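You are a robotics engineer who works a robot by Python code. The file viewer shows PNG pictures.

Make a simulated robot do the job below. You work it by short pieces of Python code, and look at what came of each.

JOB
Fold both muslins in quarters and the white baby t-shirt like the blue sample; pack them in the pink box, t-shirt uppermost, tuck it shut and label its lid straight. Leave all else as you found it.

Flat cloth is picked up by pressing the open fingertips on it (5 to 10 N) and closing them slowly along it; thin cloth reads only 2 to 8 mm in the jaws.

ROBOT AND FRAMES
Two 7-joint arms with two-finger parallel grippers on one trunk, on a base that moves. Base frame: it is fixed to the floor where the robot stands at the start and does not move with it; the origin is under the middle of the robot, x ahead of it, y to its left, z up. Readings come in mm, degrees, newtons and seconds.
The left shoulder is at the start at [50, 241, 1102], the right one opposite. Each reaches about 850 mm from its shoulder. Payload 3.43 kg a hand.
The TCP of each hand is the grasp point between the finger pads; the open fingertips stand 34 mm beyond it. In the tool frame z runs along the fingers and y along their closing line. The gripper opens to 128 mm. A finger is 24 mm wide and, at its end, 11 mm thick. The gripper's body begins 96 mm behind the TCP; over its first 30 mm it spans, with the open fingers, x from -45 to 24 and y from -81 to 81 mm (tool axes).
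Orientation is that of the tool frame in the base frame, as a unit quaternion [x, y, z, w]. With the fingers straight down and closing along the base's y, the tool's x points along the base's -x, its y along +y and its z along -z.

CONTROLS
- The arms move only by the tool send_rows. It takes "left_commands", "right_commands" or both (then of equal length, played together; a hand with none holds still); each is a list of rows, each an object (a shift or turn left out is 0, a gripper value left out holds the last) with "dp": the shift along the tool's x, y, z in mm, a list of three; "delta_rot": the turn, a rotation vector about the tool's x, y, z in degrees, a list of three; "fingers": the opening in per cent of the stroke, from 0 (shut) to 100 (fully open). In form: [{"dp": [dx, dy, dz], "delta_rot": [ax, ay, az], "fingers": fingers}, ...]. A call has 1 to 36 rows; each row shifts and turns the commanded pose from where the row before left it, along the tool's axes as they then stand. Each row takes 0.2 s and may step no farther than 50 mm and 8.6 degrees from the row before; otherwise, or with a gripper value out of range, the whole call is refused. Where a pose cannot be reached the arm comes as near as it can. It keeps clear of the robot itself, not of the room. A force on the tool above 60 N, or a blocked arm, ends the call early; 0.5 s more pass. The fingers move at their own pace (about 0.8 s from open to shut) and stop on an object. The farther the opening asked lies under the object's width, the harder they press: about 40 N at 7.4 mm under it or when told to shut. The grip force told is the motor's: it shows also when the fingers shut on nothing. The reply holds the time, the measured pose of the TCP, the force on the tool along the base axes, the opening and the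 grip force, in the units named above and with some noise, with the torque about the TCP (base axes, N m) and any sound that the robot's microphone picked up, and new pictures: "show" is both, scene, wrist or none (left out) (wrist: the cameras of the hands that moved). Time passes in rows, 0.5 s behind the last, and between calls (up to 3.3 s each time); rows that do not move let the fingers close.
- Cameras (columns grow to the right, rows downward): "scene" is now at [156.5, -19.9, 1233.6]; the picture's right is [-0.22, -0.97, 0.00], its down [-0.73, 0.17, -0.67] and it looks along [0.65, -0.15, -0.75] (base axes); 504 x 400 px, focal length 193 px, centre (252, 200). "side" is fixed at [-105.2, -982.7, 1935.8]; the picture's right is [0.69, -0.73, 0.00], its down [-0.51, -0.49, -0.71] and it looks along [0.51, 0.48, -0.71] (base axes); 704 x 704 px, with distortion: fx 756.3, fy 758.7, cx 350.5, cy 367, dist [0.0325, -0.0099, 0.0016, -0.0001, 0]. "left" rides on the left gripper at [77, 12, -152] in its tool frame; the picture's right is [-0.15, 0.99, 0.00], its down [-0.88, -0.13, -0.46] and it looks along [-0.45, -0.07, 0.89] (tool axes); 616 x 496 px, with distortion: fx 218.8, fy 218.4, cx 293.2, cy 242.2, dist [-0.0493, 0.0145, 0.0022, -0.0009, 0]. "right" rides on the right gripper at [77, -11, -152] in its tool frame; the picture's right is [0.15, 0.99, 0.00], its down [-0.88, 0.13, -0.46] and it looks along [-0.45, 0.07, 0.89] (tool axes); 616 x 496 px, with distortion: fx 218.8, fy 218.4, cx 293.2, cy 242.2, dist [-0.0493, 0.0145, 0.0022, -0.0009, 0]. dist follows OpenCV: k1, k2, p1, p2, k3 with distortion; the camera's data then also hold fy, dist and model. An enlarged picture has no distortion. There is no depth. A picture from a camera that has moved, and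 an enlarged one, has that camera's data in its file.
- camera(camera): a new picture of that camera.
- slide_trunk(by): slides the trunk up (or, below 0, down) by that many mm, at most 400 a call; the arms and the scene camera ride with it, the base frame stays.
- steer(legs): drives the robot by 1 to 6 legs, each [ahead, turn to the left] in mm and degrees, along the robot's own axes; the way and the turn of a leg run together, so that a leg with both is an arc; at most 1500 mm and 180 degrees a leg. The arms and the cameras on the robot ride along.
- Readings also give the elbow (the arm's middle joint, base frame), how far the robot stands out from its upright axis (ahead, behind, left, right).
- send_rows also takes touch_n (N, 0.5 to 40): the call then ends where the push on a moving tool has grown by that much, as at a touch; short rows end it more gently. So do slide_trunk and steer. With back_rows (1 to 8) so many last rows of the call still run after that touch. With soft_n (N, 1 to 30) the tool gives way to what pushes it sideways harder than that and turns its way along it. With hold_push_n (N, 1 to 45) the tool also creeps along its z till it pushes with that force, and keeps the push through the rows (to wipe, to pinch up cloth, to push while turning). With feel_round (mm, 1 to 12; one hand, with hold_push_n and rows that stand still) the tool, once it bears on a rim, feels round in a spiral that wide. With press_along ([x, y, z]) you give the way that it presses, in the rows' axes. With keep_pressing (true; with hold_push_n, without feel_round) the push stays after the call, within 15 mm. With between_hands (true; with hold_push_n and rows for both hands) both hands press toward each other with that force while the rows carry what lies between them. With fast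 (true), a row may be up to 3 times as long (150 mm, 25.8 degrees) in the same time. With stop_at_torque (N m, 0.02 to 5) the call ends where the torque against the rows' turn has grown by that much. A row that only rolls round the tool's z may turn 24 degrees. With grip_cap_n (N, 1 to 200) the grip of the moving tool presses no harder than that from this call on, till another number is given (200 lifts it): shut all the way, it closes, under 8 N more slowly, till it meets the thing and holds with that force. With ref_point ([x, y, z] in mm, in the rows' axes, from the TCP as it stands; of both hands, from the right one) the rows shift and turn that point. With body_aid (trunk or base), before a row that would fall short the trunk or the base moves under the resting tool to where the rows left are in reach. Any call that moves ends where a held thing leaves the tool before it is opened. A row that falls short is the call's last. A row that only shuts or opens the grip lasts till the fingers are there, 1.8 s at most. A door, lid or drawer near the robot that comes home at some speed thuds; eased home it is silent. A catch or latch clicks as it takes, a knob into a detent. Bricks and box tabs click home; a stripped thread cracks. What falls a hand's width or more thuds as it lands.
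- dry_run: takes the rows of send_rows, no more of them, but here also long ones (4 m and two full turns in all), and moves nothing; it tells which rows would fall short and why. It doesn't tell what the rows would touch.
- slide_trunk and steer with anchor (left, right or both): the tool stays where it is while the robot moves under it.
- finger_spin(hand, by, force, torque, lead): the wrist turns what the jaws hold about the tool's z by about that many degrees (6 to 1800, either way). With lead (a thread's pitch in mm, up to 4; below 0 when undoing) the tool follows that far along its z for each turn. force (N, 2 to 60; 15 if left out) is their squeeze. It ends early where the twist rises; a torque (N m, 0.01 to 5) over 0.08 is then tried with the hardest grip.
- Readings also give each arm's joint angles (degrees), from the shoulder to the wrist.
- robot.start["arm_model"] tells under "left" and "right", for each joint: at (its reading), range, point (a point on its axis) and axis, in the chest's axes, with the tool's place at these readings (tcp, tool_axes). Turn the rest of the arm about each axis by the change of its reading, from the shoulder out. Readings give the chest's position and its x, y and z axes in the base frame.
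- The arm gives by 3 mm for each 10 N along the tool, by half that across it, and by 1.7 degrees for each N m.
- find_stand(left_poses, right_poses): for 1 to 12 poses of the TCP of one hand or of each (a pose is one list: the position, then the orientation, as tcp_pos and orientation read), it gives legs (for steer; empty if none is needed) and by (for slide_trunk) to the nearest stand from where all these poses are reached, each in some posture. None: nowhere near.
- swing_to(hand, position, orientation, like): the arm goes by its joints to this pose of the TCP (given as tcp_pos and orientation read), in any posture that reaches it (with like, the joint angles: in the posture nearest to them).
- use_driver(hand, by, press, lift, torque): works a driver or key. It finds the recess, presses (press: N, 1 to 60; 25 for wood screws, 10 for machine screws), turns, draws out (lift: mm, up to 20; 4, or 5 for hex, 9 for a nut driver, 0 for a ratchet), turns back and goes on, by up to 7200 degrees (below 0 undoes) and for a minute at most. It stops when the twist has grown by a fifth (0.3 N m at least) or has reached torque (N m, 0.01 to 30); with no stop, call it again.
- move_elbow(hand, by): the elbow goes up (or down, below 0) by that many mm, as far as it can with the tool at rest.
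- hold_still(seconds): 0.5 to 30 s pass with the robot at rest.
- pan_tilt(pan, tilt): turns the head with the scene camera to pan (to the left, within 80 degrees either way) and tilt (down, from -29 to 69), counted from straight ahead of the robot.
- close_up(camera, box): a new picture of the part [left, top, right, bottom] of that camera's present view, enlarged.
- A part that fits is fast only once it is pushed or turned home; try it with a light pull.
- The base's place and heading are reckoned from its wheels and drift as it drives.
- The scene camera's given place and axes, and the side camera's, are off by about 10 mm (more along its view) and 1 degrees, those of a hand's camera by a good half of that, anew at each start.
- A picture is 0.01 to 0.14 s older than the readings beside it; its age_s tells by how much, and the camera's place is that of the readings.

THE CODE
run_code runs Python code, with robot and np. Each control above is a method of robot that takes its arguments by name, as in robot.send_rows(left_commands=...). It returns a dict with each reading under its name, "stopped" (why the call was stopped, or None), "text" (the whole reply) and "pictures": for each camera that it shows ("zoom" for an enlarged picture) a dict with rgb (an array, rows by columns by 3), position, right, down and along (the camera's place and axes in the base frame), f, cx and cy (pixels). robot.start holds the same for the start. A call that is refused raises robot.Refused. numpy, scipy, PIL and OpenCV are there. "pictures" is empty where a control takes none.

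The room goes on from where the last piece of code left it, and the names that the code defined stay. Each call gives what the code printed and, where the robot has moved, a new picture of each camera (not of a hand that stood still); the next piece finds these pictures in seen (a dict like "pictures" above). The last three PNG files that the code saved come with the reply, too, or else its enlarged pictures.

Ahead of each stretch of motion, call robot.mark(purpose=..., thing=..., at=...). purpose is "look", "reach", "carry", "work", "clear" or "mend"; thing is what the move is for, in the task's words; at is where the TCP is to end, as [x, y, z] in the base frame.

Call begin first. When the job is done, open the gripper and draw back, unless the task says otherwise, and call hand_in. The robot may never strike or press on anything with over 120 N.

Request:
begin()

```text
The code runs in /workdir/runs/start0.
t: 0.0
left_tcp_pos: [434.5, 72.6, 1013.1]
left_orientation: [-0.001, 1.0, 0.0, 0.0]
left_wrist_force: [0.0, 0.0, 0.0]
left_torque: [0.0, 0.0, 0.0]
left_finger_gap: 128.1
left_grasp_force: 0.1
left_joint angles: [109.7, 23.9, -88.4, 94.1, -71.1, 98.0, -108.1]
left_elbow: [324.0, 348.0, 1201.0]
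right_tcp_pos: [188.5, -484.3, 1010.8]
right_orientation: [0.001, 1.0, 0.0, 0.002]
right_wrist_force: [0.0, 0.0, 0.0]
right_torque: [0.0, 0.0, 0.0]
right_finger_gap: 128.1
right_grasp_force: 0.0
right_joint angles: [109.3, -5.9, 70.6, 125.5, 62.1, 95.2, 55.9]
right_elbow: [341.0, -228.0, 1211.0]
trunk travel left (down, up): [-273.0, 128.0]
robot x, y, heading: [0.8, -3.5, 0.2]
stands out: [480.0, 280.0, 410.0, 560.0]
chest position: [-0.0, 0.0, 1101.5]
chest axes: [[1.0, 0.0, 0.0], [0.0, 1.0, 0.0], [0.0, 0.0, 1.0]]
head pan, tilt: [-13.0, 48.2]
at 0 s; pictures: scene, right, left, side
```

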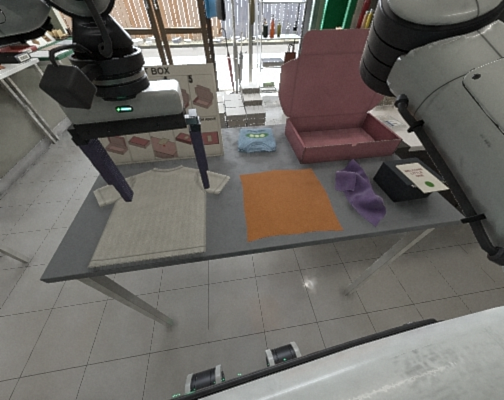

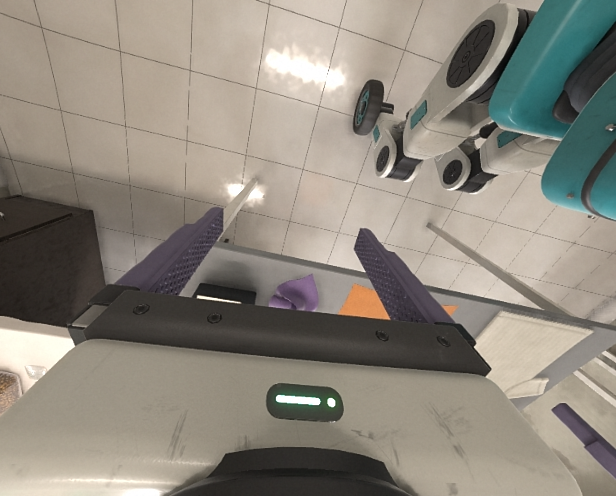

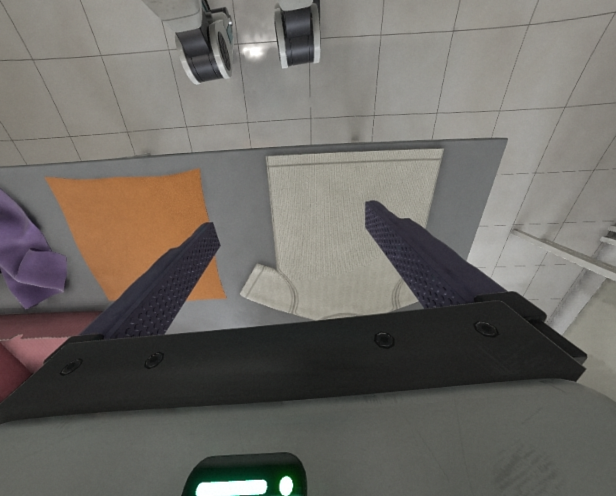

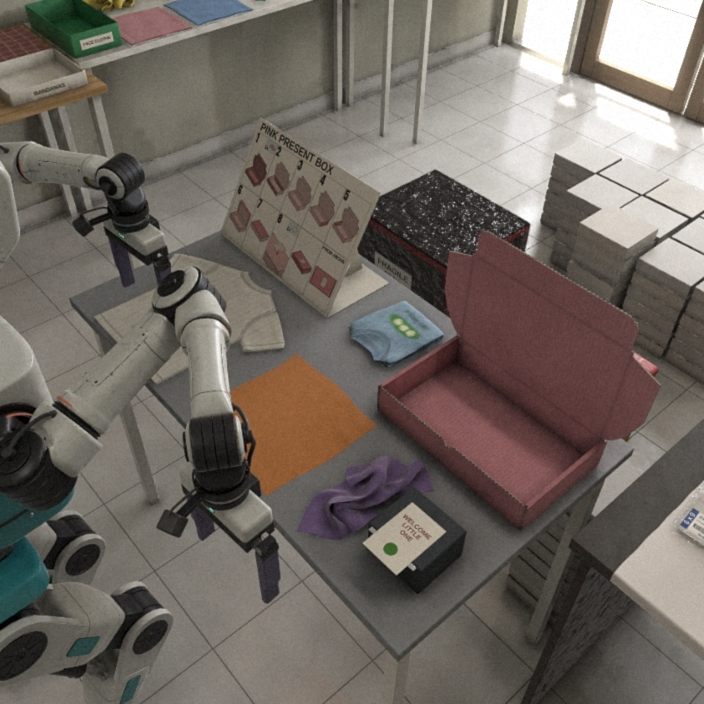

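```python
from PIL import Image
import os
print(robot.start.keys())
print(robot.start['text'] if 'text' in robot.start else '')
for k,v in robot.start['pictures'].items():
    print(k,{a:(b if a!='rgb' else b.shape) for a,b in v.items()})
def zoom(cam,box,name):
    r=robot.close_up(camera=cam,box=box)
    p=r['pictures']['zoom']
    Image.fromarray(p['rgb']).save(name)
    return p
z1=zoom('side',[215,110,395,320],'card.png')
z2=zoom('side',[335,280,455,385],'sample.png')
z3=zoom('side',[360,215,680,545],'box.png')
print({a:(b if a!='rgb' else b.shape) for a,b in z1.items()})
```

```text
dict_keys(['stopped', 'text', 't', 'left_tcp_pos', 'left_orientation', 'left_wrist_force', 'left_torque', 'left_finger_gap', 'left_grasp_force', 'left_joint angles', 'left_elbow', 'right_tcp_pos', 'right_orientation', 'right_wrist_force', 'right_torque', 'right_finger_gap', 'right_grasp_force', 'right_joint angles', 'right_elbow', 'trunk travel left (down, up)', 'robot x, y, heading', 'stands out', 'chest position', 'chest axes', 'head pan, tilt', 'pictures', 'arm_model'])
t: 0.0
left_tcp_pos: [434.5, 72.6, 1013.1]
left_orientation: [-0.001, 1.0, 0.0, 0.0]
left_wrist_force: [0.0, 0.0, 0.0]
left_torque: [0.0, 0.0, 0.0]
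left_finger_gap: 128.1
left_grasp_force: 0.1
left_joint angles: [109.7, 23.9, -88.4, 94.1, -71.1, 98.0, -108.1]
left_elbow: [324.0, 348.0, 1201.0]
right_tcp_pos: [188.5, -484.3, 1010.8]
right_orientation: [0.001, 1.0, 0.0, 0.002]
right_wrist_force: [0.0, 0.0, 0.0]
right_torque: [0.0, 0.0, 0.0]
right_finger_gap: 128.1
right_grasp_force: 0.0
right_joint angles: [109.3, -5.9, 70.6, 125.5, 62.1, 95.2, 55.9]
right_elbow: [341.0, -228.0, 1211.0]
trunk travel left (down, up): [-273.0, 128.0]
robot x, y, heading: [0.8, -3.5, 0.2]
stands out: [480.0, 280.0, 410.0, 560.0]
chest position: [-0.0, 0.0, 1101.5]
chest axes: [[1.0, 0.0, 0.0], [0.0, 1.0, 0.0], [0.0, 0.0, 1.0]]
head pan, tilt: [-13.0, 48.2]
scene {'position': array([ 156.5,  -19.9, 1233.6]), 'right': array([-0.2243, -0.9745,  0.    ]), 'down': array([-0.7261,  0.1671, -0.6669]), 'along': array([ 0.6499, -0.1496, -0.7451]), 'f': 192.6, 'cx': 252.0, 'cy': 200.0, 'age_s': 0.022, 'rgb': (400, 504, 3)}
right {'position': array([ 110.6, -495.2, 1161.9]), 'right': array([-0.1444,  0.9895, -0.0011]), 'down': array([0.8791, 0.1288, 0.459 ]), 'along': array([ 0.4543,  0.0654, -0.8884]), 'f': 218.8, 'cx': 293.2, 'cy': 242.2, 'fy': 218.4, 'dist': array([-0.0493,  0.0145,  0.0022, -0.0009,  0.    ]), 'model': 'radial', 'age_s': 0.027, 'rgb': (496, 616, 3)}
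left {'position': array([ 356.7,   84. , 1165.3]), 'right': array([ 0.1454,  0.9894, -0.0012]), 'down': array([ 0.8805, -0.1289,  0.4562]), 'along': array([ 0.4512, -0.0674, -0.8899]), 'f': 218.8, 'cx': 293.2, 'cy': 242.2, 'fy': 218.4, 'dist': array([-0.0493,  0.0145,  0.0022, -0.0009,  0.    ]), 'model': 'radial', 'age_s': 0.013, 'rgb': (496, 616, 3)}
side {'position': array([-105.2, -982.7, 1935.8]), 'right': array([ 0.6876, -0.7261,  0.    ]), 'down': array([-0.5147, -0.4874, -0.7054]), 'along': array([ 0.5122,  0.485 , -0.7088]), 'f': 756.3, 'cx': 350.5, 'cy': 367.0, 'fy': 758.7, 'dist': array([ 0.0325, -0.0099,  0.0016, -0.0001,  0.    ]), 'model': 'radial', 'age_s': 0.041, 'rgb': (704, 704, 3)}
{'position': array([-105.2, -982.7, 1935.8]), 'right': array([ 0.6876, -0.7261,  0.    ]), 'down': array([-0.5147, -0.4874, -0.7054]), 'along': array([ 0.5122,  0.485 , -0.7088]), 'f': 2550.4, 'cx': 505.1, 'cy': 861.9, 'age_s': 0.041, 'rgb': (704, 704, 3)}
at 0 s; pictures: card.png, sample.png, box.png
```

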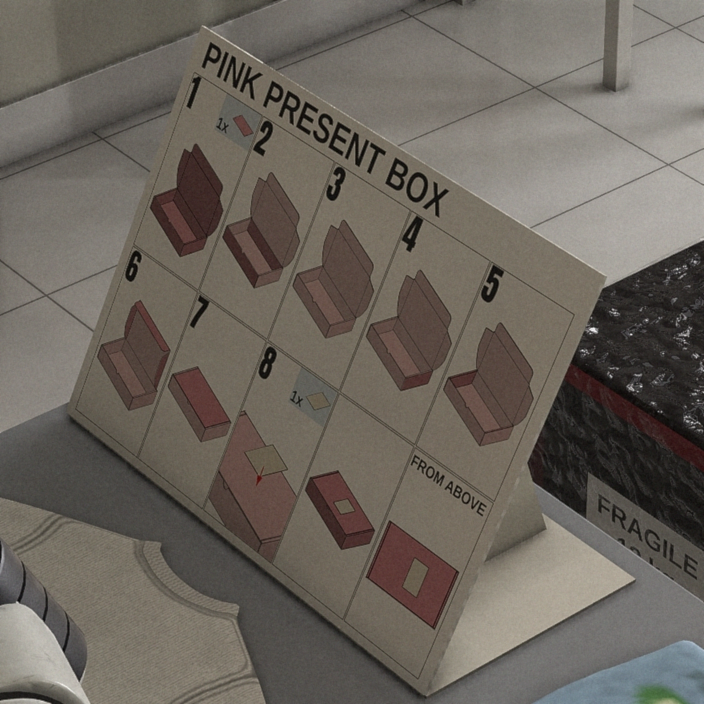

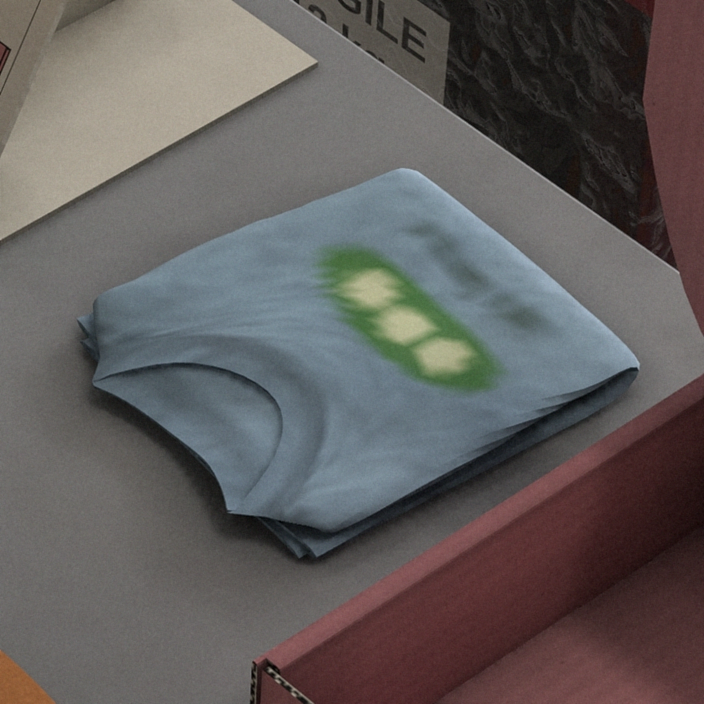

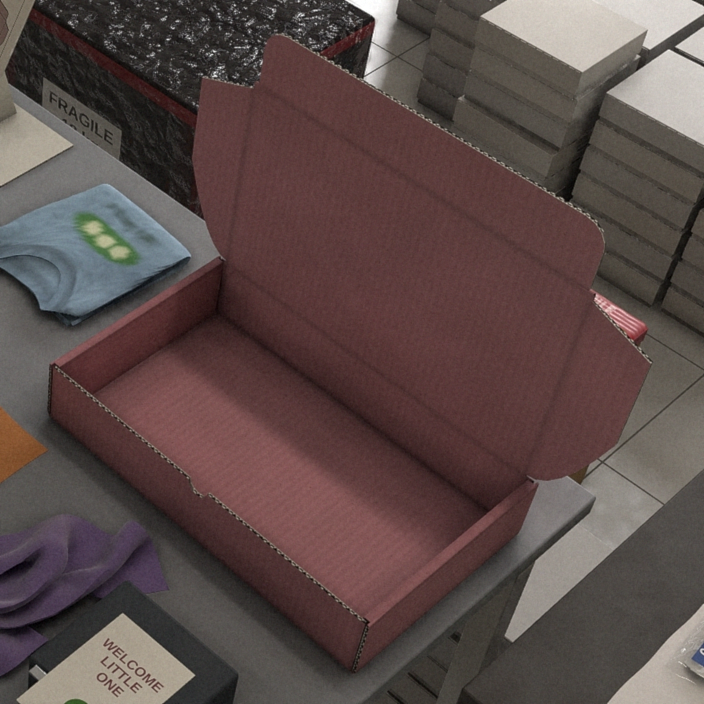

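```python
z1=zoom('side',[222,180,300,270],'card1.png')
z2=zoom('side',[275,215,355,315],'card2.png')
z3=zoom('side',[290,450,480,600],'label.png')
print(robot.start['arm_model'])
```

```text
{'left': {'at': [109.74, 23.86, -88.39, 94.11, -71.14, 98.05, -108.08], 'range': [[-66.0, 170.0], [-23.0, 147.0], [-147.0, 147.0], [2.0, 144.0], [-164.0, 164.0], [-115.0, 115.0], [-172.0, 172.0]], 'point': [[50.0, 176.8, 0.0], [50.0, 241.2, 0.0], [130.1, 278.8, 28.7], [324.3, 348.2, 99.0], [371.6, 264.7, 118.9], [434.5, 72.8, 147.6], [434.5, 72.7, 92.6]], 'axis': [[0.0, -1.0, 0.0], [-0.3378, 0.0, 0.9412], [-0.8608, -0.4045, -0.3089], [0.3483, -0.0257, -0.937], [-0.3084, 0.9408, -0.1405], [0.9503, 0.3114, -0.0003], [0.0001, 0.0005, 1.0]], 'slides': [False, False, False, False, False, False, False], 'tcp': [434.5, 72.6, -88.4], 'tool_axes': [[-1.0, -0.0011, 0.0001], [-0.0011, 1.0, -0.0005], [-0.0001, -0.0005, -1.0]]}, 'right': {'at': [109.35, -5.92, 70.64, 125.51, 62.09, 95.24, 55.93], 'range': [[-66.0, 170.0], [-23.0, 147.0], [-147.0, 147.0], [2.0, 144.0], [-164.0, 164.0], [-115.0, 115.0], [-172.0, 172.0]], 'point': [[50.0, -176.7, 0.0], [50.0, -241.1, 0.0], [137.3, -231.6, 30.6], [340.6, -228.0, 109.1], [301.9, -316.3, 127.0], [187.7, -484.3, 145.3], [187.9, -484.3, 90.3]], 'axis': [[0.0, -1.0, 0.0], [0.3313, 0.0, -0.9435], [0.9385, 0.1031, 0.3295], [0.3448, -0.3297, -0.8788], [-0.5598, -0.8238, 0.0895], [0.8273, -0.5618, 0.0028], [0.0033, -0.0001, -1.0]], 'slides': [False, False, False, False, False, False, False], 'tcp': [188.5, -484.3, -90.7], 'tool_axes': [[-1.0, 0.0019, -0.0033], [0.0019, 1.0, -0.0001], [0.0033, -0.0001, -1.0]]}}
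at 0 s; pictures: card1.png, card2.png, label.png
```

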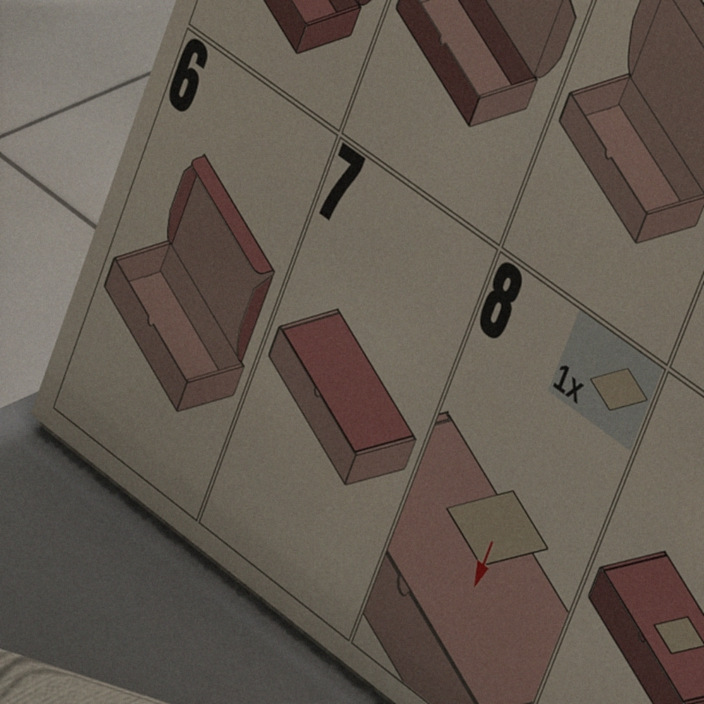

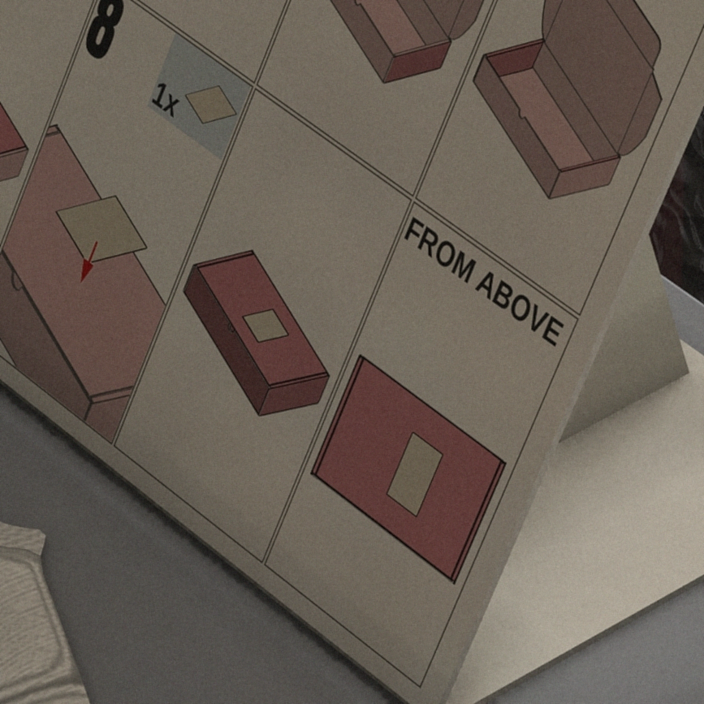

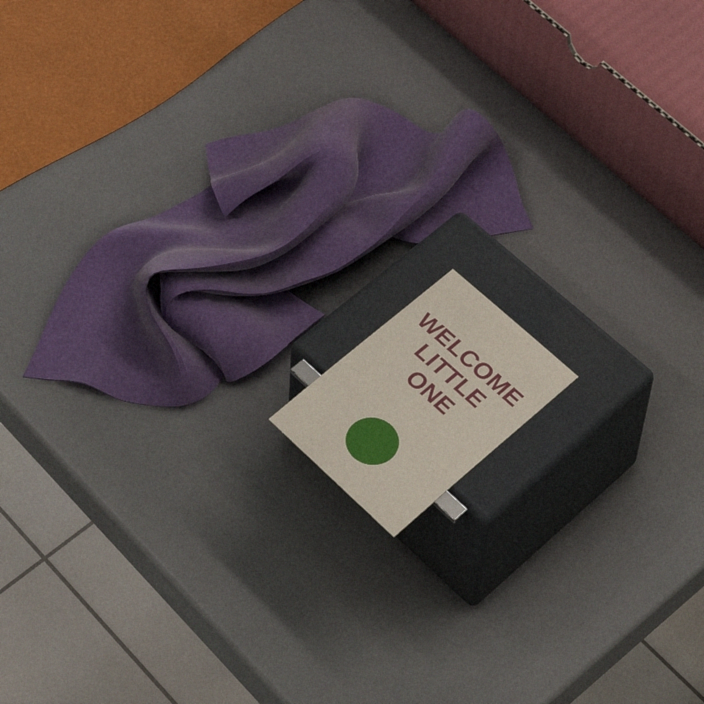

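```python
s1=zoom('scene',[70,130,250,290],'s1.png')
s2=zoom('scene',[220,110,400,260],'s2.png')
s3=zoom('scene',[270,20,460,230],'s3.png')
```

```text
at 0 s; pictures: s1.png, s2.png, s3.png
```

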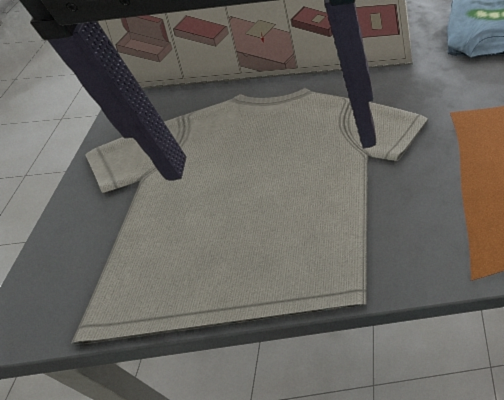

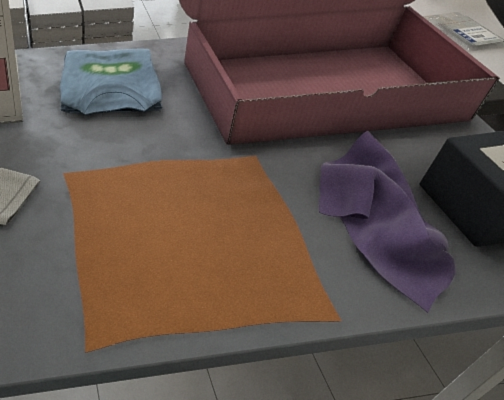

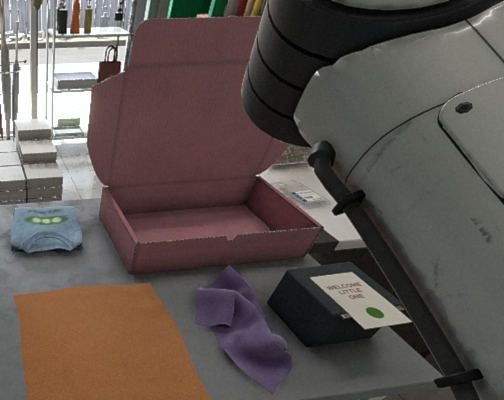

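```python
import cv2
from scipy.spatial.transform import Rotation as Rot
from scipy.optimize import least_squares
def Kd(p):
    K=np.array([[p['f'],0,p['cx']],[0,p.get('fy',p['f']),p['cy']],[0,0,1.]])
    d=np.array(p.get('dist',np.zeros(5)),float)
    return K,d
def Rm(p):
    R=np.array([p['right'],p['down'],p['along']],float)
    u,s,vt=np.linalg.svd(R); return u@vt
def proj(p,X):
    X=np.atleast_2d(np.array(X,float))
    c=(X-p['position'])@Rm(p).T
    K,d=Kd(p)
    x=c[:,0]/c[:,2]; y=c[:,1]/c[:,2]
    r2=x*x+y*y
    k=1+d[0]*r2+d[1]*r2*r2+d[4]*r2**3
    xd=x*k+2*d[2]*x*y+d[3]*(r2+2*x*x); yd=y*k+d[2]*(r2+2*y*y)+2*d[3]*x*y
    uv=np.stack([K[0,0]*xd+K[0,2],K[1,1]*yd+K[1,2]],1)
    uv[c[:,2]<=1]=-1e4
    return uv
def ray(p,uv):
    K,d=Kd(p)
    n=cv2.undistortPointsIter(np.array([[uv]],float),K,d,None,None,(3,50,1e-9))[0,0]
    v=np.array([n[0],n[1],1.])@Rm(p)
    return np.array(p['position'],float),v/np.linalg.norm(v)
def onz(p,uv,z):
    o,v=ray(p,uv); return o+v*(z-o[2])/v[2]
def tri(*obs):
    A=np.zeros((3,3));b=np.zeros(3);rs=[]
    for p,uv in obs:
        o,v=ray(p,uv);M=np.eye(3)-np.outer(v,v);A+=M;b+=M@o;rs.append((o,M))
    X=np.linalg.solve(A,b)
    return X,[float(np.linalg.norm(M@(X-o))) for o,M in rs]
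def ortho(p,z,xr,yr,s=1.0,grid=50):
    # top view: up = +x, left = +y
    xs=np.arange(xr[1],xr[0],-1/s); ys=np.arange(yr[1],yr[0],-1/s)
    Y,X=np.meshgrid(ys,xs)
    P=np.stack([X.ravel(),Y.ravel(),np.full(X.size,z)],1)
    uv=proj(p,P).astype(np.float32)
    im=cv2.remap(p['rgb'],uv[:,0].reshape(X.shape),uv[:,1].reshape(X.shape),cv2.INTER_CUBIC)
    im=np.ascontiguousarray(im)
    if grid:
        ov=im.copy()
        for x in range(int(np.ceil(xr[0]/grid))*grid,int(xr[1]),grid):
            r=int((xr[1]-x)*s); cv2.line(ov,(0,r),(im.shape[1],r),(255,255,0),1); cv2.putText(im,str(x),(2,r-2),0,0.4,(255,255,0),1);cv2.putText(ov,str(x),(2,r-2),0,0.4,(255,255,0),1)
        for y in range(int(np.ceil(yr[0]/grid))*grid,int(yr[1]),grid):
            c=int((yr[1]-y)*s); cv2.line(ov,(c,0),(c,im.shape[0]),(255,255,0),1); cv2.putText(im,str(y),(c+2,12),0,0.4,(255,255,0),1);cv2.putText(ov,str(y),(c+2,12),0,0.4,(255,255,0),1)
        im=cv2.addWeighted(im,0.75,ov,0.25,0)
    return im
def save(im,name): Image.fromarray(im).save(name)
P0=robot.start['pictures']
np.set_printoptions(precision=1,suppress=True)
# rough
pts={'or_nl':dict(scene=(247.5,241.5),left=(200,169)),
'or_nr':dict(scene=(342,230.5),left=(46,178),side=(263,496)),
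'or_fl':dict(scene=(240,173.5),left=(226,299),side=(296,354)),
'or_fr':dict(scene=(312,167.5),side=(375,425)),
'sh_nl':dict(scene=(88.5,267),left=(443,148)),
'sh_nr':dict(scene=(206.5,252),left=(267,155)),
'tab_nl':dict(scene=(41,277),left=(507,138),side=(70,298)),
}
for k,v in pts.items():
    print(k,tri(*[(P0[c],uv) for c,uv in v.items()]))
a=zoom('left',[0,100,308,348],'a.png'); b=zoom('left',[230,100,538,348],'b.png'); c=zoom('right',[170,220,480,330],'c.png')
```

```text
or_nl (array([385.1, -61.8, 826.6]), [0.37426042121168146, 0.3742604212116339])
or_nr (array([ 365.3, -317. ,  810.5]), [10.328937597457903, 8.585366642939995, 4.57523591735975])
or_fl (array([654.1, -99.2, 808.8]), [6.448186428279357, 5.763204602914274, 3.2811885611535074])
or_fr (array([ 634.9, -349.4,  799.9]), [2.332965008263928, 2.332965008263789])
sh_nl (array([408.9, 300.5, 814.5]), [3.950173399904068, 3.9501733999041426])
sh_nr (array([383.1,  38.4, 817.8]), [2.169324197515059, 2.1693241975150532])
tab_nl (array([407. , 380.7, 830.3]), [8.514889717121141, 5.080071618762921, 9.74102613624212])
at 0 s; pictures: a.png, b.png, c.png
```

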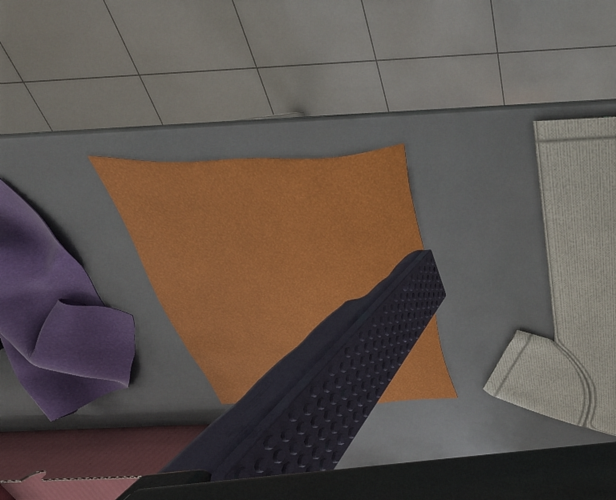

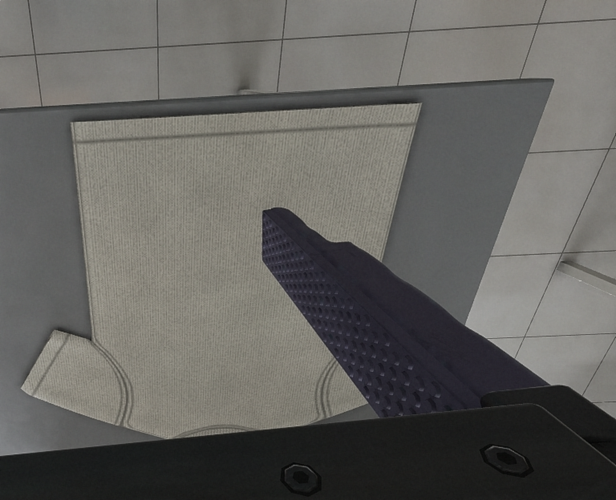

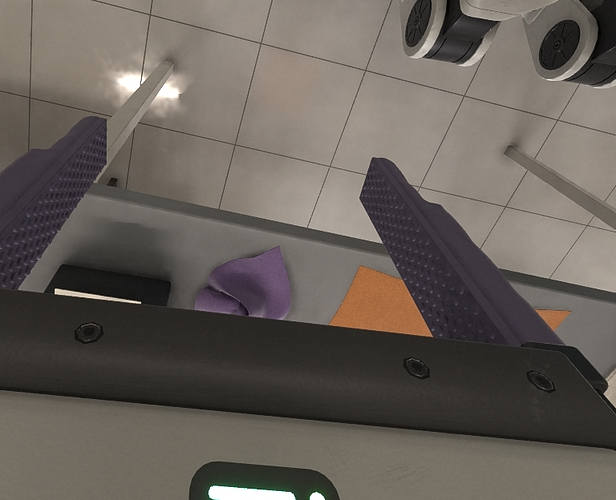

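```python
import time
d1=zoom('side',[60,230,320,490],'d1.png')
d2=zoom('side',[220,330,480,590],'d2.png')
d3=zoom('side',[380,420,660,700],'d3.png')
```

```text
at 0 s; pictures: d1.png, d2.png, d3.png
```

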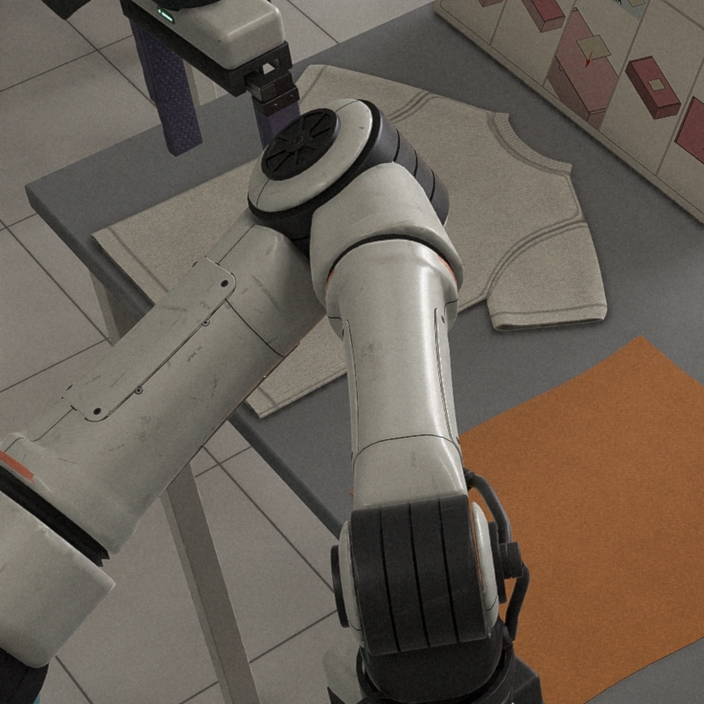

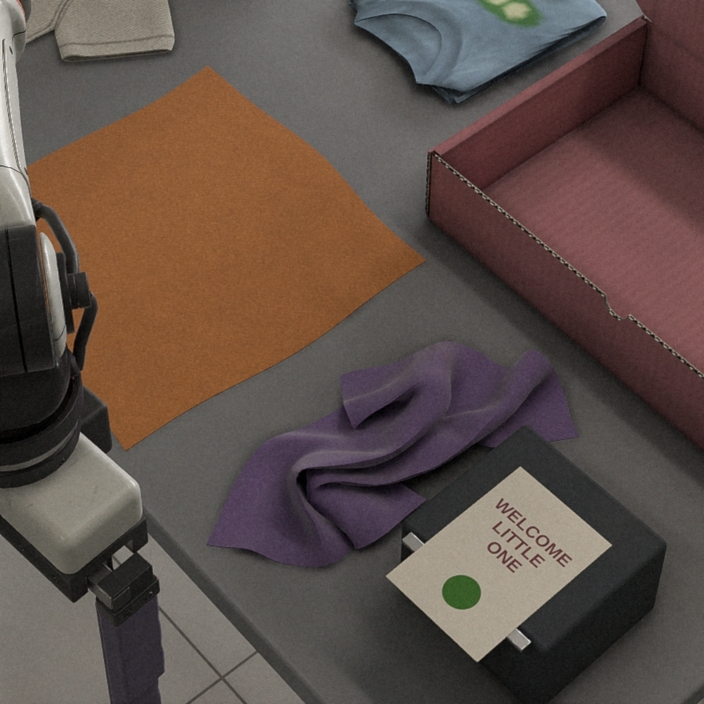

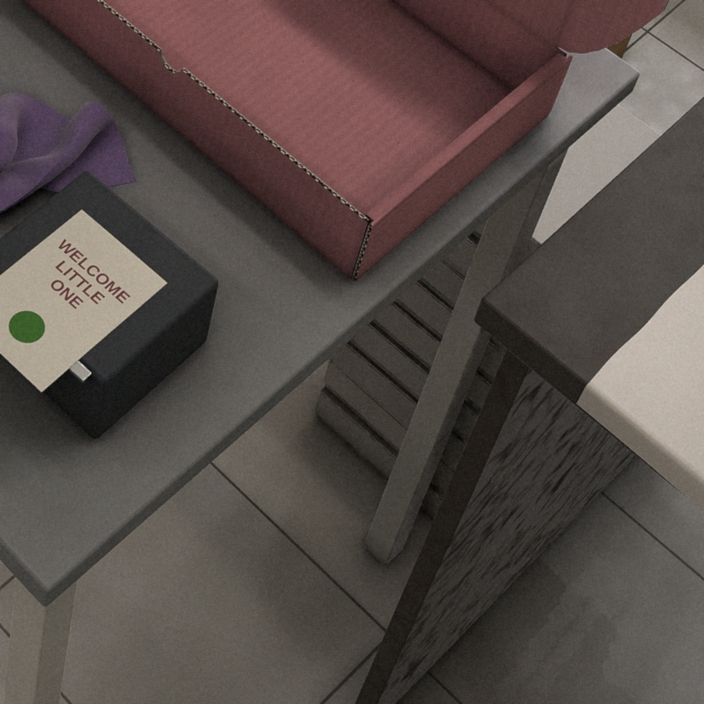

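```python
obs=[]
def add(cam,p,d):
    for k,uv in d.items(): obs.append((cam,p,k,np.array(uv,float)))
add('scene',s1,dict(sh_nl=(72,343),sh_nr=(366,304),slR_t=(429,118),slR_b=(397,160),slL_t=(85,153),slL_b=(102,192),colL=(237,95),colR=(306,89)))
add('scene',s2,dict(or_fl=(64,173),or_fr=(257,155),or_nr=(340,321),or_nl=(85,352),pu_n=(428,311),pu_f=(367,130),bFLb=(229,144),bFLt=(238,101),bFRt=(497,78)))
add('scene',P0['scene'],dict(tab_nl=(41,277)))
add('left',a,dict(or_nr=(88,154),or_nl=(404,144),or_fl=(458,398),sh_nr=(534,121),slR_b=(519,330),slR_t=(483,387),pu_f=(52,421)))
add('left',b,dict(sh_nl=(422,103),tab_nl=(554,79)))
add('right',c,dict(or_nr=(360,265),or_nl=(572,310),pu_n=(279,246)))
add('side',d1,dict(tab_nl=(26,186),sh_nl=(92,234),sh_nr=(260,417),slR_b=(494,330),slR_t=(607,317),colL=(507,113),colR=(572,165),slL_t=(312,65)))
add('side',d2,dict(or_fl=(208,66),or_fr=(426,261),or_nr=(127,450),pu_n=(206,545),pu_f=(578,436),bFLt=(431,152),bFLb=(428,215)))
add('side',d3,dict(bFRt=(371,220),bFRb=(356,279),tab_nr=(47,592),tab_fr=(639,73)))
def corr(p,x):
    # x: 3 transl (cam frame), 3 rotvec deg (cam frame)
    R=Rm(p); q=dict(p)
    q['position']=np.array(p['position'])+x[:3]@R
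    R2=(R.T@Rot.from_rotvec(np.radians(x[3:6])).as_matrix()).T
    q['right'],q['down'],q['along']=R2
    return q
cams=['scene','side','left','right']
def bundle(obs,flat,z0=None,fixed={},x0c=None):
    names=sorted(set(o[2] for o in obs if o[2] not in fixed))
    X0=[]
    for n in names:
        oo=[(o[1],o[3]) for o in obs if o[2]==n]
        X0.append(onz(oo[0][0],oo[0][1],815) if n in flat or len(oo)<2 else tri(*oo)[0])
    x0=np.concatenate([np.zeros(24),[815],np.ravel(X0)])
    sig={'scene':[6,6,10,.6,.6,.6],'side':[6,6,12,.6,.6,.6],'left':[3,3,5,.35,.35,.35],'right':[3,3,5,.35,.35,.35]}
    def f(x):
        r=[];X=dict(zip(names,x[25:].reshape(-1,3)));X.update(fixed)
        for cam,p,k,uv in obs:
            i=cams.index(cam)
            r+=list((proj(corr(p,x[6*i:6*i+6]),X[k])[0]-uv)/1.5)
        for i,cn in enumerate(cams): r+=list(x[6*i:6*i+6]/sig[cn])
        for n in names:
            if n in flat: r.append((X[n][2]-x[24]-flat[n])/1.0)
        if z0: r.append((x[24]-z0)/0.5)
        return np.array(r)
    s=least_squares(f,x0,loss='soft_l1')
    C={cn:s.x[6*i:6*i+6] for i,cn in enumerate(cams)}
    X=dict(zip(names,s.x[25:].reshape(-1,3)))
    cov=np.linalg.pinv(s.jac.T@s.jac)
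    return C,s.x[24],X,s.fun,np.sqrt(np.diag(cov))
flat=dict(sh_nl=3,sh_nr=3,slR_t=3,slR_b=3,slL_t=3,slL_b=3,colL=3,colR=3,or_fl=1,or_fr=1,or_nr=1,or_nl=1,pu_n=1,pu_f=1,bFLb=0,bFRb=0,tab_nl=0,tab_nr=0,tab_fr=0)
CAL,ZT,X,res,sd=bundle(obs,flat)
np.set_printoptions(precision=2)
print(CAL,ZT,sd[24]);
np.set_printoptions(precision=1)
for k in X: print(k,X[k])
print(np.abs(res[:2*len(obs)]).max()*1.5,res[:2*len(obs)].std()*1.5)
def cc(cam,p): return corr(p,CAL[cam])
save(ortho(cc('side',P0['side']),ZT,(300,1050),(-800,450),0.8),'o1.png')
save(ortho(cc('scene',P0['scene']),ZT,(300,1050),(-800,450),0.8),'o2.png')
```

```text
{'scene': array([  0.74,  -1.  , -10.09,  -0.17,   0.62,   0.57]), 'side': array([ 0.29,  0.02,  6.18, -0.17, -0.17, -0.84]), 'left': array([-0.18,  2.19, 14.28,  0.04,  0.25, -0.08]), 'right': array([ 0.89, -2.17, -4.91,  0.15,  0.33, -0.08])} 800.5114485904832 6.997818625342986
bFLb [ 660.9 -329.   801. ]
bFLt [ 659.7 -329.5  870.6]
bFRb [ 630.8 -694.   800.5]
bFRt [ 629.4 -692.6  870.8]
colL [761.8 189.3 803.3]
colR [754.1  94.4 803.3]
or_fl [654.5 -98.8 801.5]
or_fr [ 627.5 -357.8  801.7]
or_nl [394.2 -68.  801.3]
or_nr [ 367.8 -325.9  800.4]
pu_f [ 591.4 -530.6  801.7]
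pu_n [ 355.3 -418.   801.6]
sh_nl [417.  306.9 803.6]
sh_nr [391.8  38.5 803.6]
slL_b [609.3 328.9 803.5]
slL_t [683.6 366.4 803.5]
slR_b [577.  -14.4 803.7]
slR_t [646.8 -67.7 803.7]
tab_fr [ 930.7 -741.6  800.5]
tab_nl [414.2 404.1 800.5]
tab_nr [ 316.9 -688.5  800.5]
23.2724781922675 3.950847653477198
at 0 s; pictures: o1.png, o2.png
```

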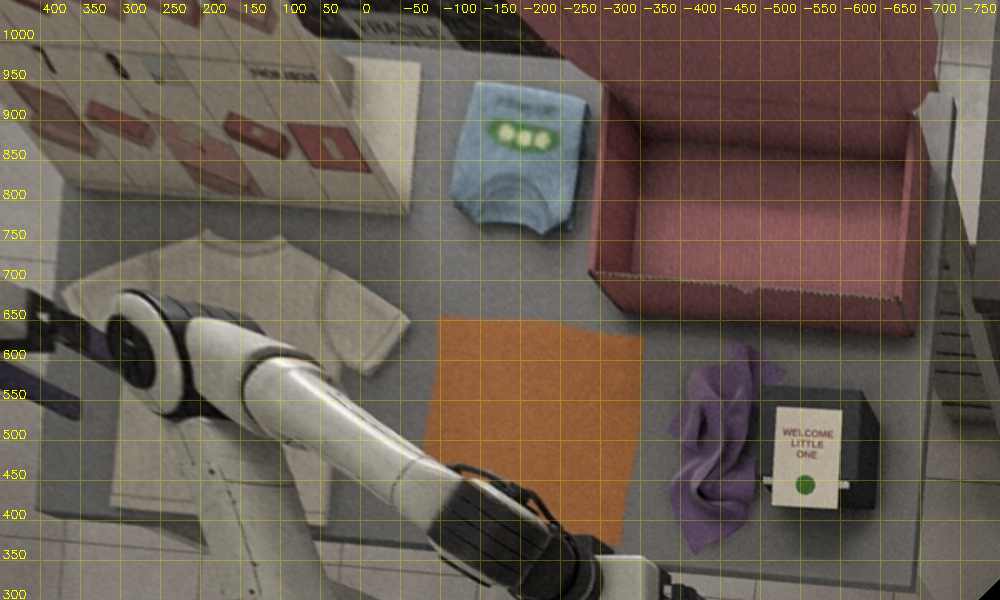

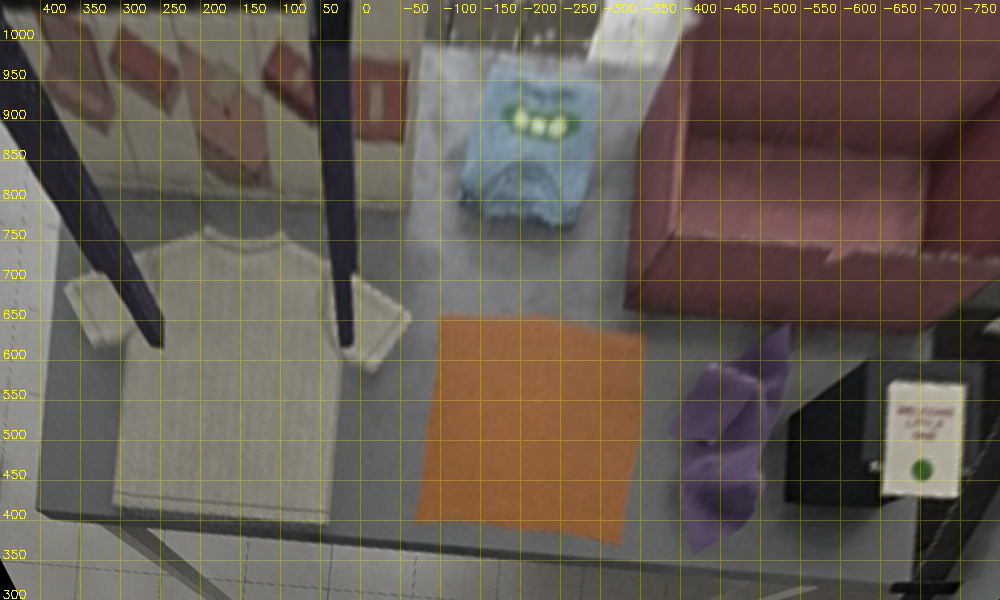

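```python
obs=[o for o in obs if not(o[2]=='pu_f')]
CAL,ZT,X,res,sd=bundle(obs,flat)
np.set_printoptions(precision=2)
print(CAL,ZT,sd[24]);
np.set_printoptions(precision=1)
for k in X: print(k,X[k])
for o,r in zip(obs,res[:2*len(obs)].reshape(-1,2)*1.5):
    if np.abs(r).max()>2: print(o[0],o[2],r)
e1=zoom('scene',[228,118,288,166],'e1.png')
e2=zoom('side',[340,290,455,375],'e2.png')
save(ortho(cc('side',e2),ZT+15,(720,980),(-320,-80),3,grid=20),'o1.png')
```

```text
{'scene': array([  2.5 ,  -2.11, -10.54,  -0.2 ,   0.56,   0.57]), 'side': array([-0.03,  1.15,  7.28, -0.14, -0.17, -0.77]), 'left': array([ 0.35,  2.06, 12.34, -0.11,  0.04, -0.25]), 'right': array([ 0.82, -2.  , -5.  ,  0.13,  0.33, -0.04])} 802.1514184965378 6.985782112806632
bFLb [ 659.4 -329.8  802.6]
bFLt [ 658.4 -330.1  871.8]
bFRb [ 628.6 -694.1  802.2]
bFRt [ 628.  -692.4  871.4]
colL [760.8 187.7 804.9]
colR [752.9  93.  804.9]
or_fl [653.7 -99.9 803.2]
or_fr [ 626.1 -358.4  803.3]
or_nl [394.  -69.3 802.9]
or_nr [ 366.8 -327.   802.7]
pu_n [ 354.5 -418.2  803.2]
sh_nl [416.5 305.3 805.3]
sh_nr [391.4  37.3 805.2]
slL_b [608.6 327.3 805.2]
slL_t [683.  364.9 805.1]
slR_b [576.5 -15.5 805.3]
slR_t [645.9 -68.7 805.3]
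tab_fr [ 927.5 -741.8  802.2]
tab_nl [413.6 402.1 802.2]
tab_nr [ 315.6 -688.3  802.2]
left slR_t [0.6 2.1]
at 0 s; pictures: e1.png, e2.png, o1.png
```

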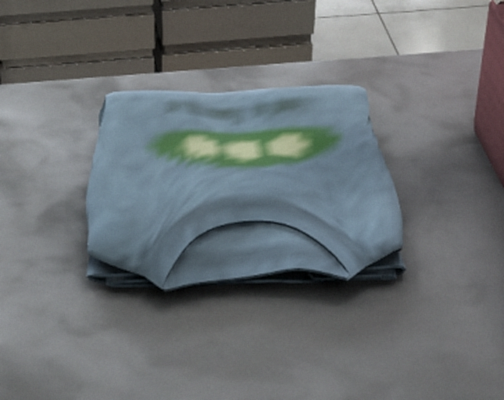

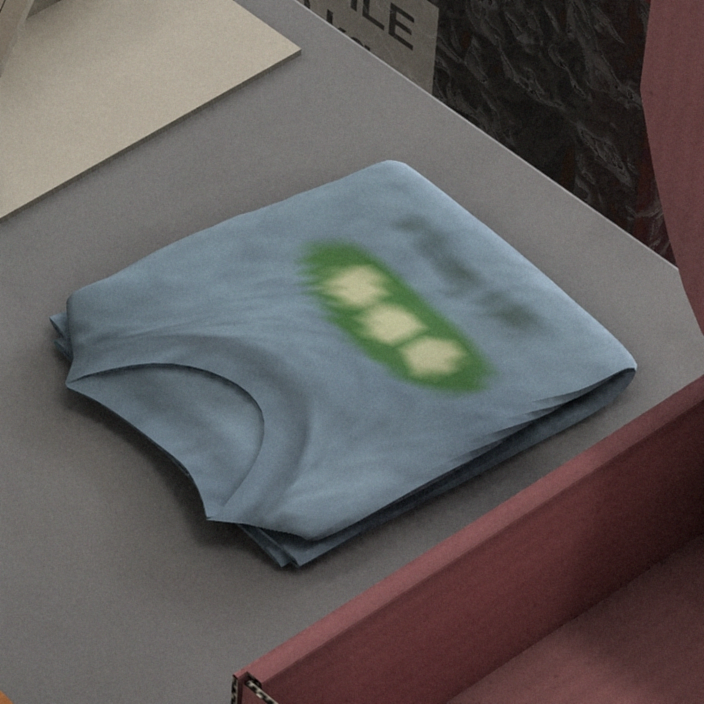

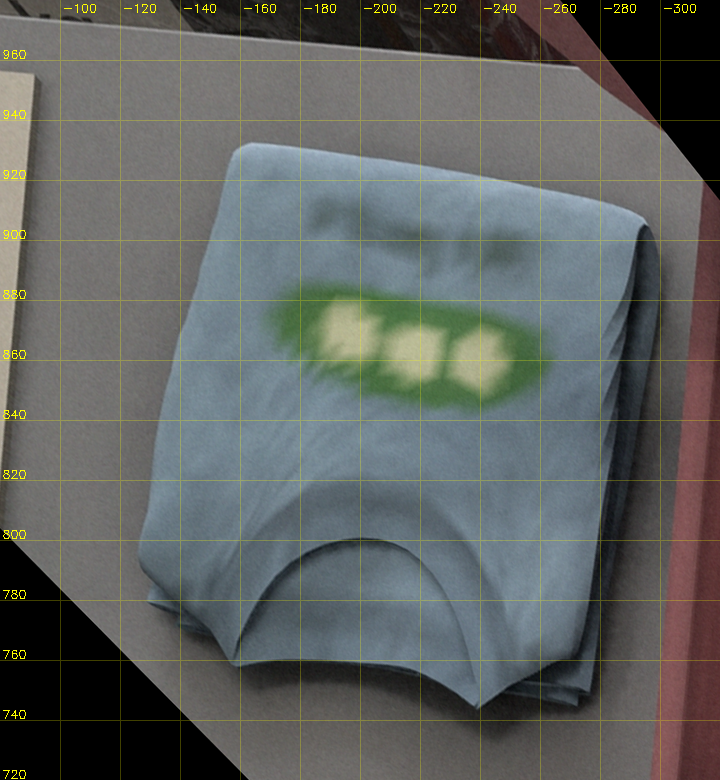

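```python
C={k:cc(k,P0[k]) for k in cams}
print('kneeR',tri((C['scene'],(283,352)),(C['left'],(205,66)),(C['right'],(398,163))))
print('kneeL',tri((C['scene'],(205,376)),(C['left'],(298,50)),(C['right'],(464,172))))
print('wheelR',onz(C['right'],(368,107),100))
f1=zoom('side',[0,330,374,704],'f1.png')
f2=zoom('scene',[270,15,420,170],'f2.png')
f3=zoom('scene',[360,145,460,215],'f3.png')
```

```text
kneeR (array([ 160. , -135.2,  410.8]), [12.704524056163665, 3.126824524191145, 15.591497451846376])
kneeL (array([156.4, 128.3, 381.6]), [19.674317339227713, 3.865134588985446, 20.86427590721862])
wheelR [ -38.5 -191.5  100. ]
at 0 s; pictures: f1.png, f2.png, f3.png
```

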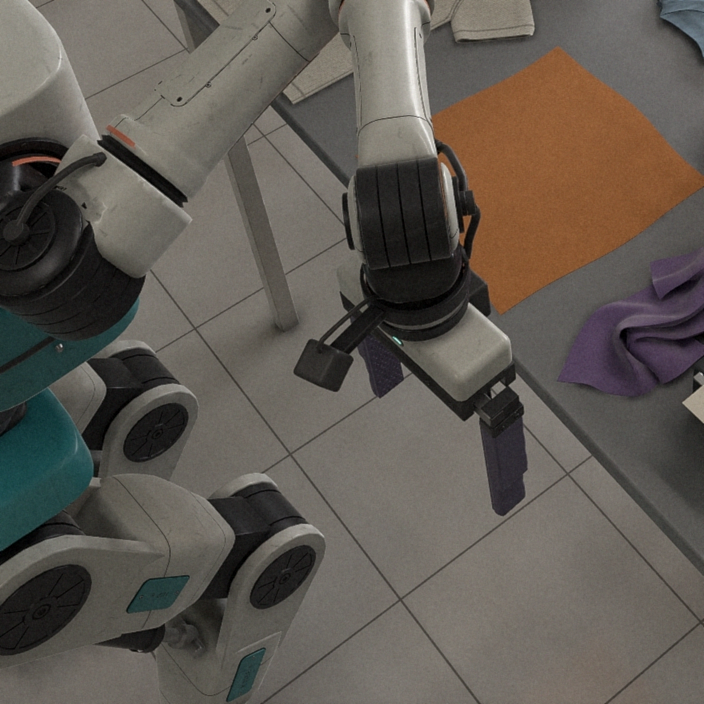

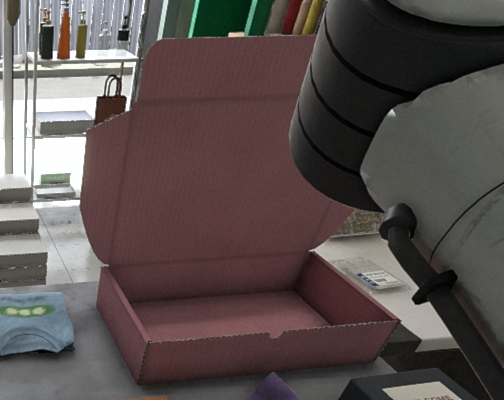

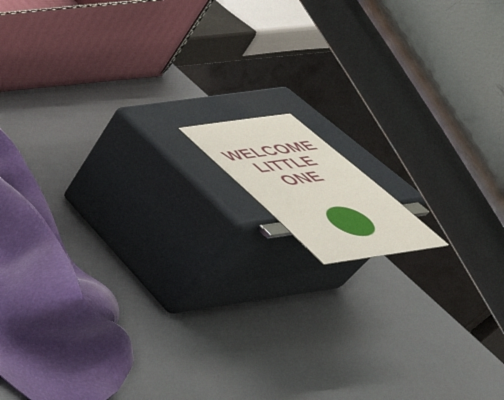

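```python
zb=robot.close_up(camera='side',box=[360,215,680,545])['pictures']['zoom']
zl=z3
def T2(ps,uvs,pc,uvc): return tri((cc('side',ps),uvs),(cc('scene',pc),uvc))
B={}
for k,(u1,u2) in dict(FLt=((54,364),(150,342)),FLb=((51,414),(139,383)),FRt=((367,622),(399,321)),FRb=((356,672),(377,362)),BLt=((222,259),(107,265)),BRt=((534,480),(311,251)),lidL=((253,86),(133,108)),flapL=((203,77),(85,132)),ffL=((275,35),(157,39))).items():
    B[k],e=T2(zb,u1,f2,u2); print(k,B[k],np.array(e))
L={}
for k,(u1,u2) in dict(FL=((453,269),(179,127)),FR=((579,377),(290,113)),NR=((397,537),(448,245)),NL=((269,419),(325,264)),dFL=((459,213),(118,108)),dFR=((653,373),(286,87)),dNL=((291,350),(236,226)),dNRb=((472,604),(338,289))).items():
    L[k],e=T2(zl,u1,f3,u2); print(k,L[k],np.array(e))
AM=robot.start['arm_model']
def fk(hand,q,full=False):
    m=AM[hand]; R=np.eye(3); t=np.zeros(3); pts=[]
    for i in range(7):
        ax=np.array(m['axis'][i]);ax=ax/np.linalg.norm(ax);p=np.array(m['point'][i])
        pts.append(R@p+t)
        Ri=Rot.from_rotvec(ax*np.radians(q[i]-m['at'][i])).as_matrix()
        t=R@(p-Ri@p)+t; R=R@Ri
    pos=R@np.array(m['tcp'])+t; Rt=R@np.array(m['tool_axes']).T
    return (pos,Rt,np.array(pts)) if full else (pos,Rt)
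print(fk('left',AM['left']['at'],True))
```

```text
FLt [ 658.5 -332.3  873.1] [0.4 0.4]
FLb [ 659.2 -331.4  805.2] [0.2 0.2]
FRt [ 627.  -692.   871.3] [0.5 0.5]
FRb [ 624.7 -696.   805.5] [1.7 1.7]
BLt [ 872.1 -354.3  875.1] [0.3 0.3]
BRt [ 846.  -709.6  870.9] [0.8 0.8]
lidL [ 873.5 -358.8 1080.5] [0.3 0.3]
flapL [ 882.2 -299.7 1055.2] [0.2 0.2]
ffL [ 868.6 -375.3 1146.4] [1.5 1.5]
FL [ 497.8 -552.5  877.5] [0.5 0.5]
FR [ 493.7 -628.5  877.1] [0.5 0.5]
NR [ 380.5 -622.8  875.8] [0. 0.]
NL [ 383.9 -546.4  876.6] [0.1 0.1]
dFL [ 524.8 -533.2  874.8] [0.8 0.8]
dFR [ 518.4 -649.9  875.6] [0.2 0.2]
dNL [ 419.7 -527.2  872.7] [1.9 1.9]
dNRb [ 412.1 -643.2  802.6] [0.5 0.5]
(array([434.5,  72.6, -88.4]), array([[-1., -0., -0.],
       [-0.,  1., -0.],
       [ 0., -0., -1.]]), array([[ 50. , 176.8,   0. ],
       [ 50. , 241.2,   0. ],
       [130.1, 278.8,  28.7],
       [324.3, 348.2,  99. ],
       [371.6, 264.7, 118.9],
       [434.5,  72.8, 147.6],
       [434.5,  72.7,  92.6]]))
at 0 s; pictures: 022_zoom.png
```

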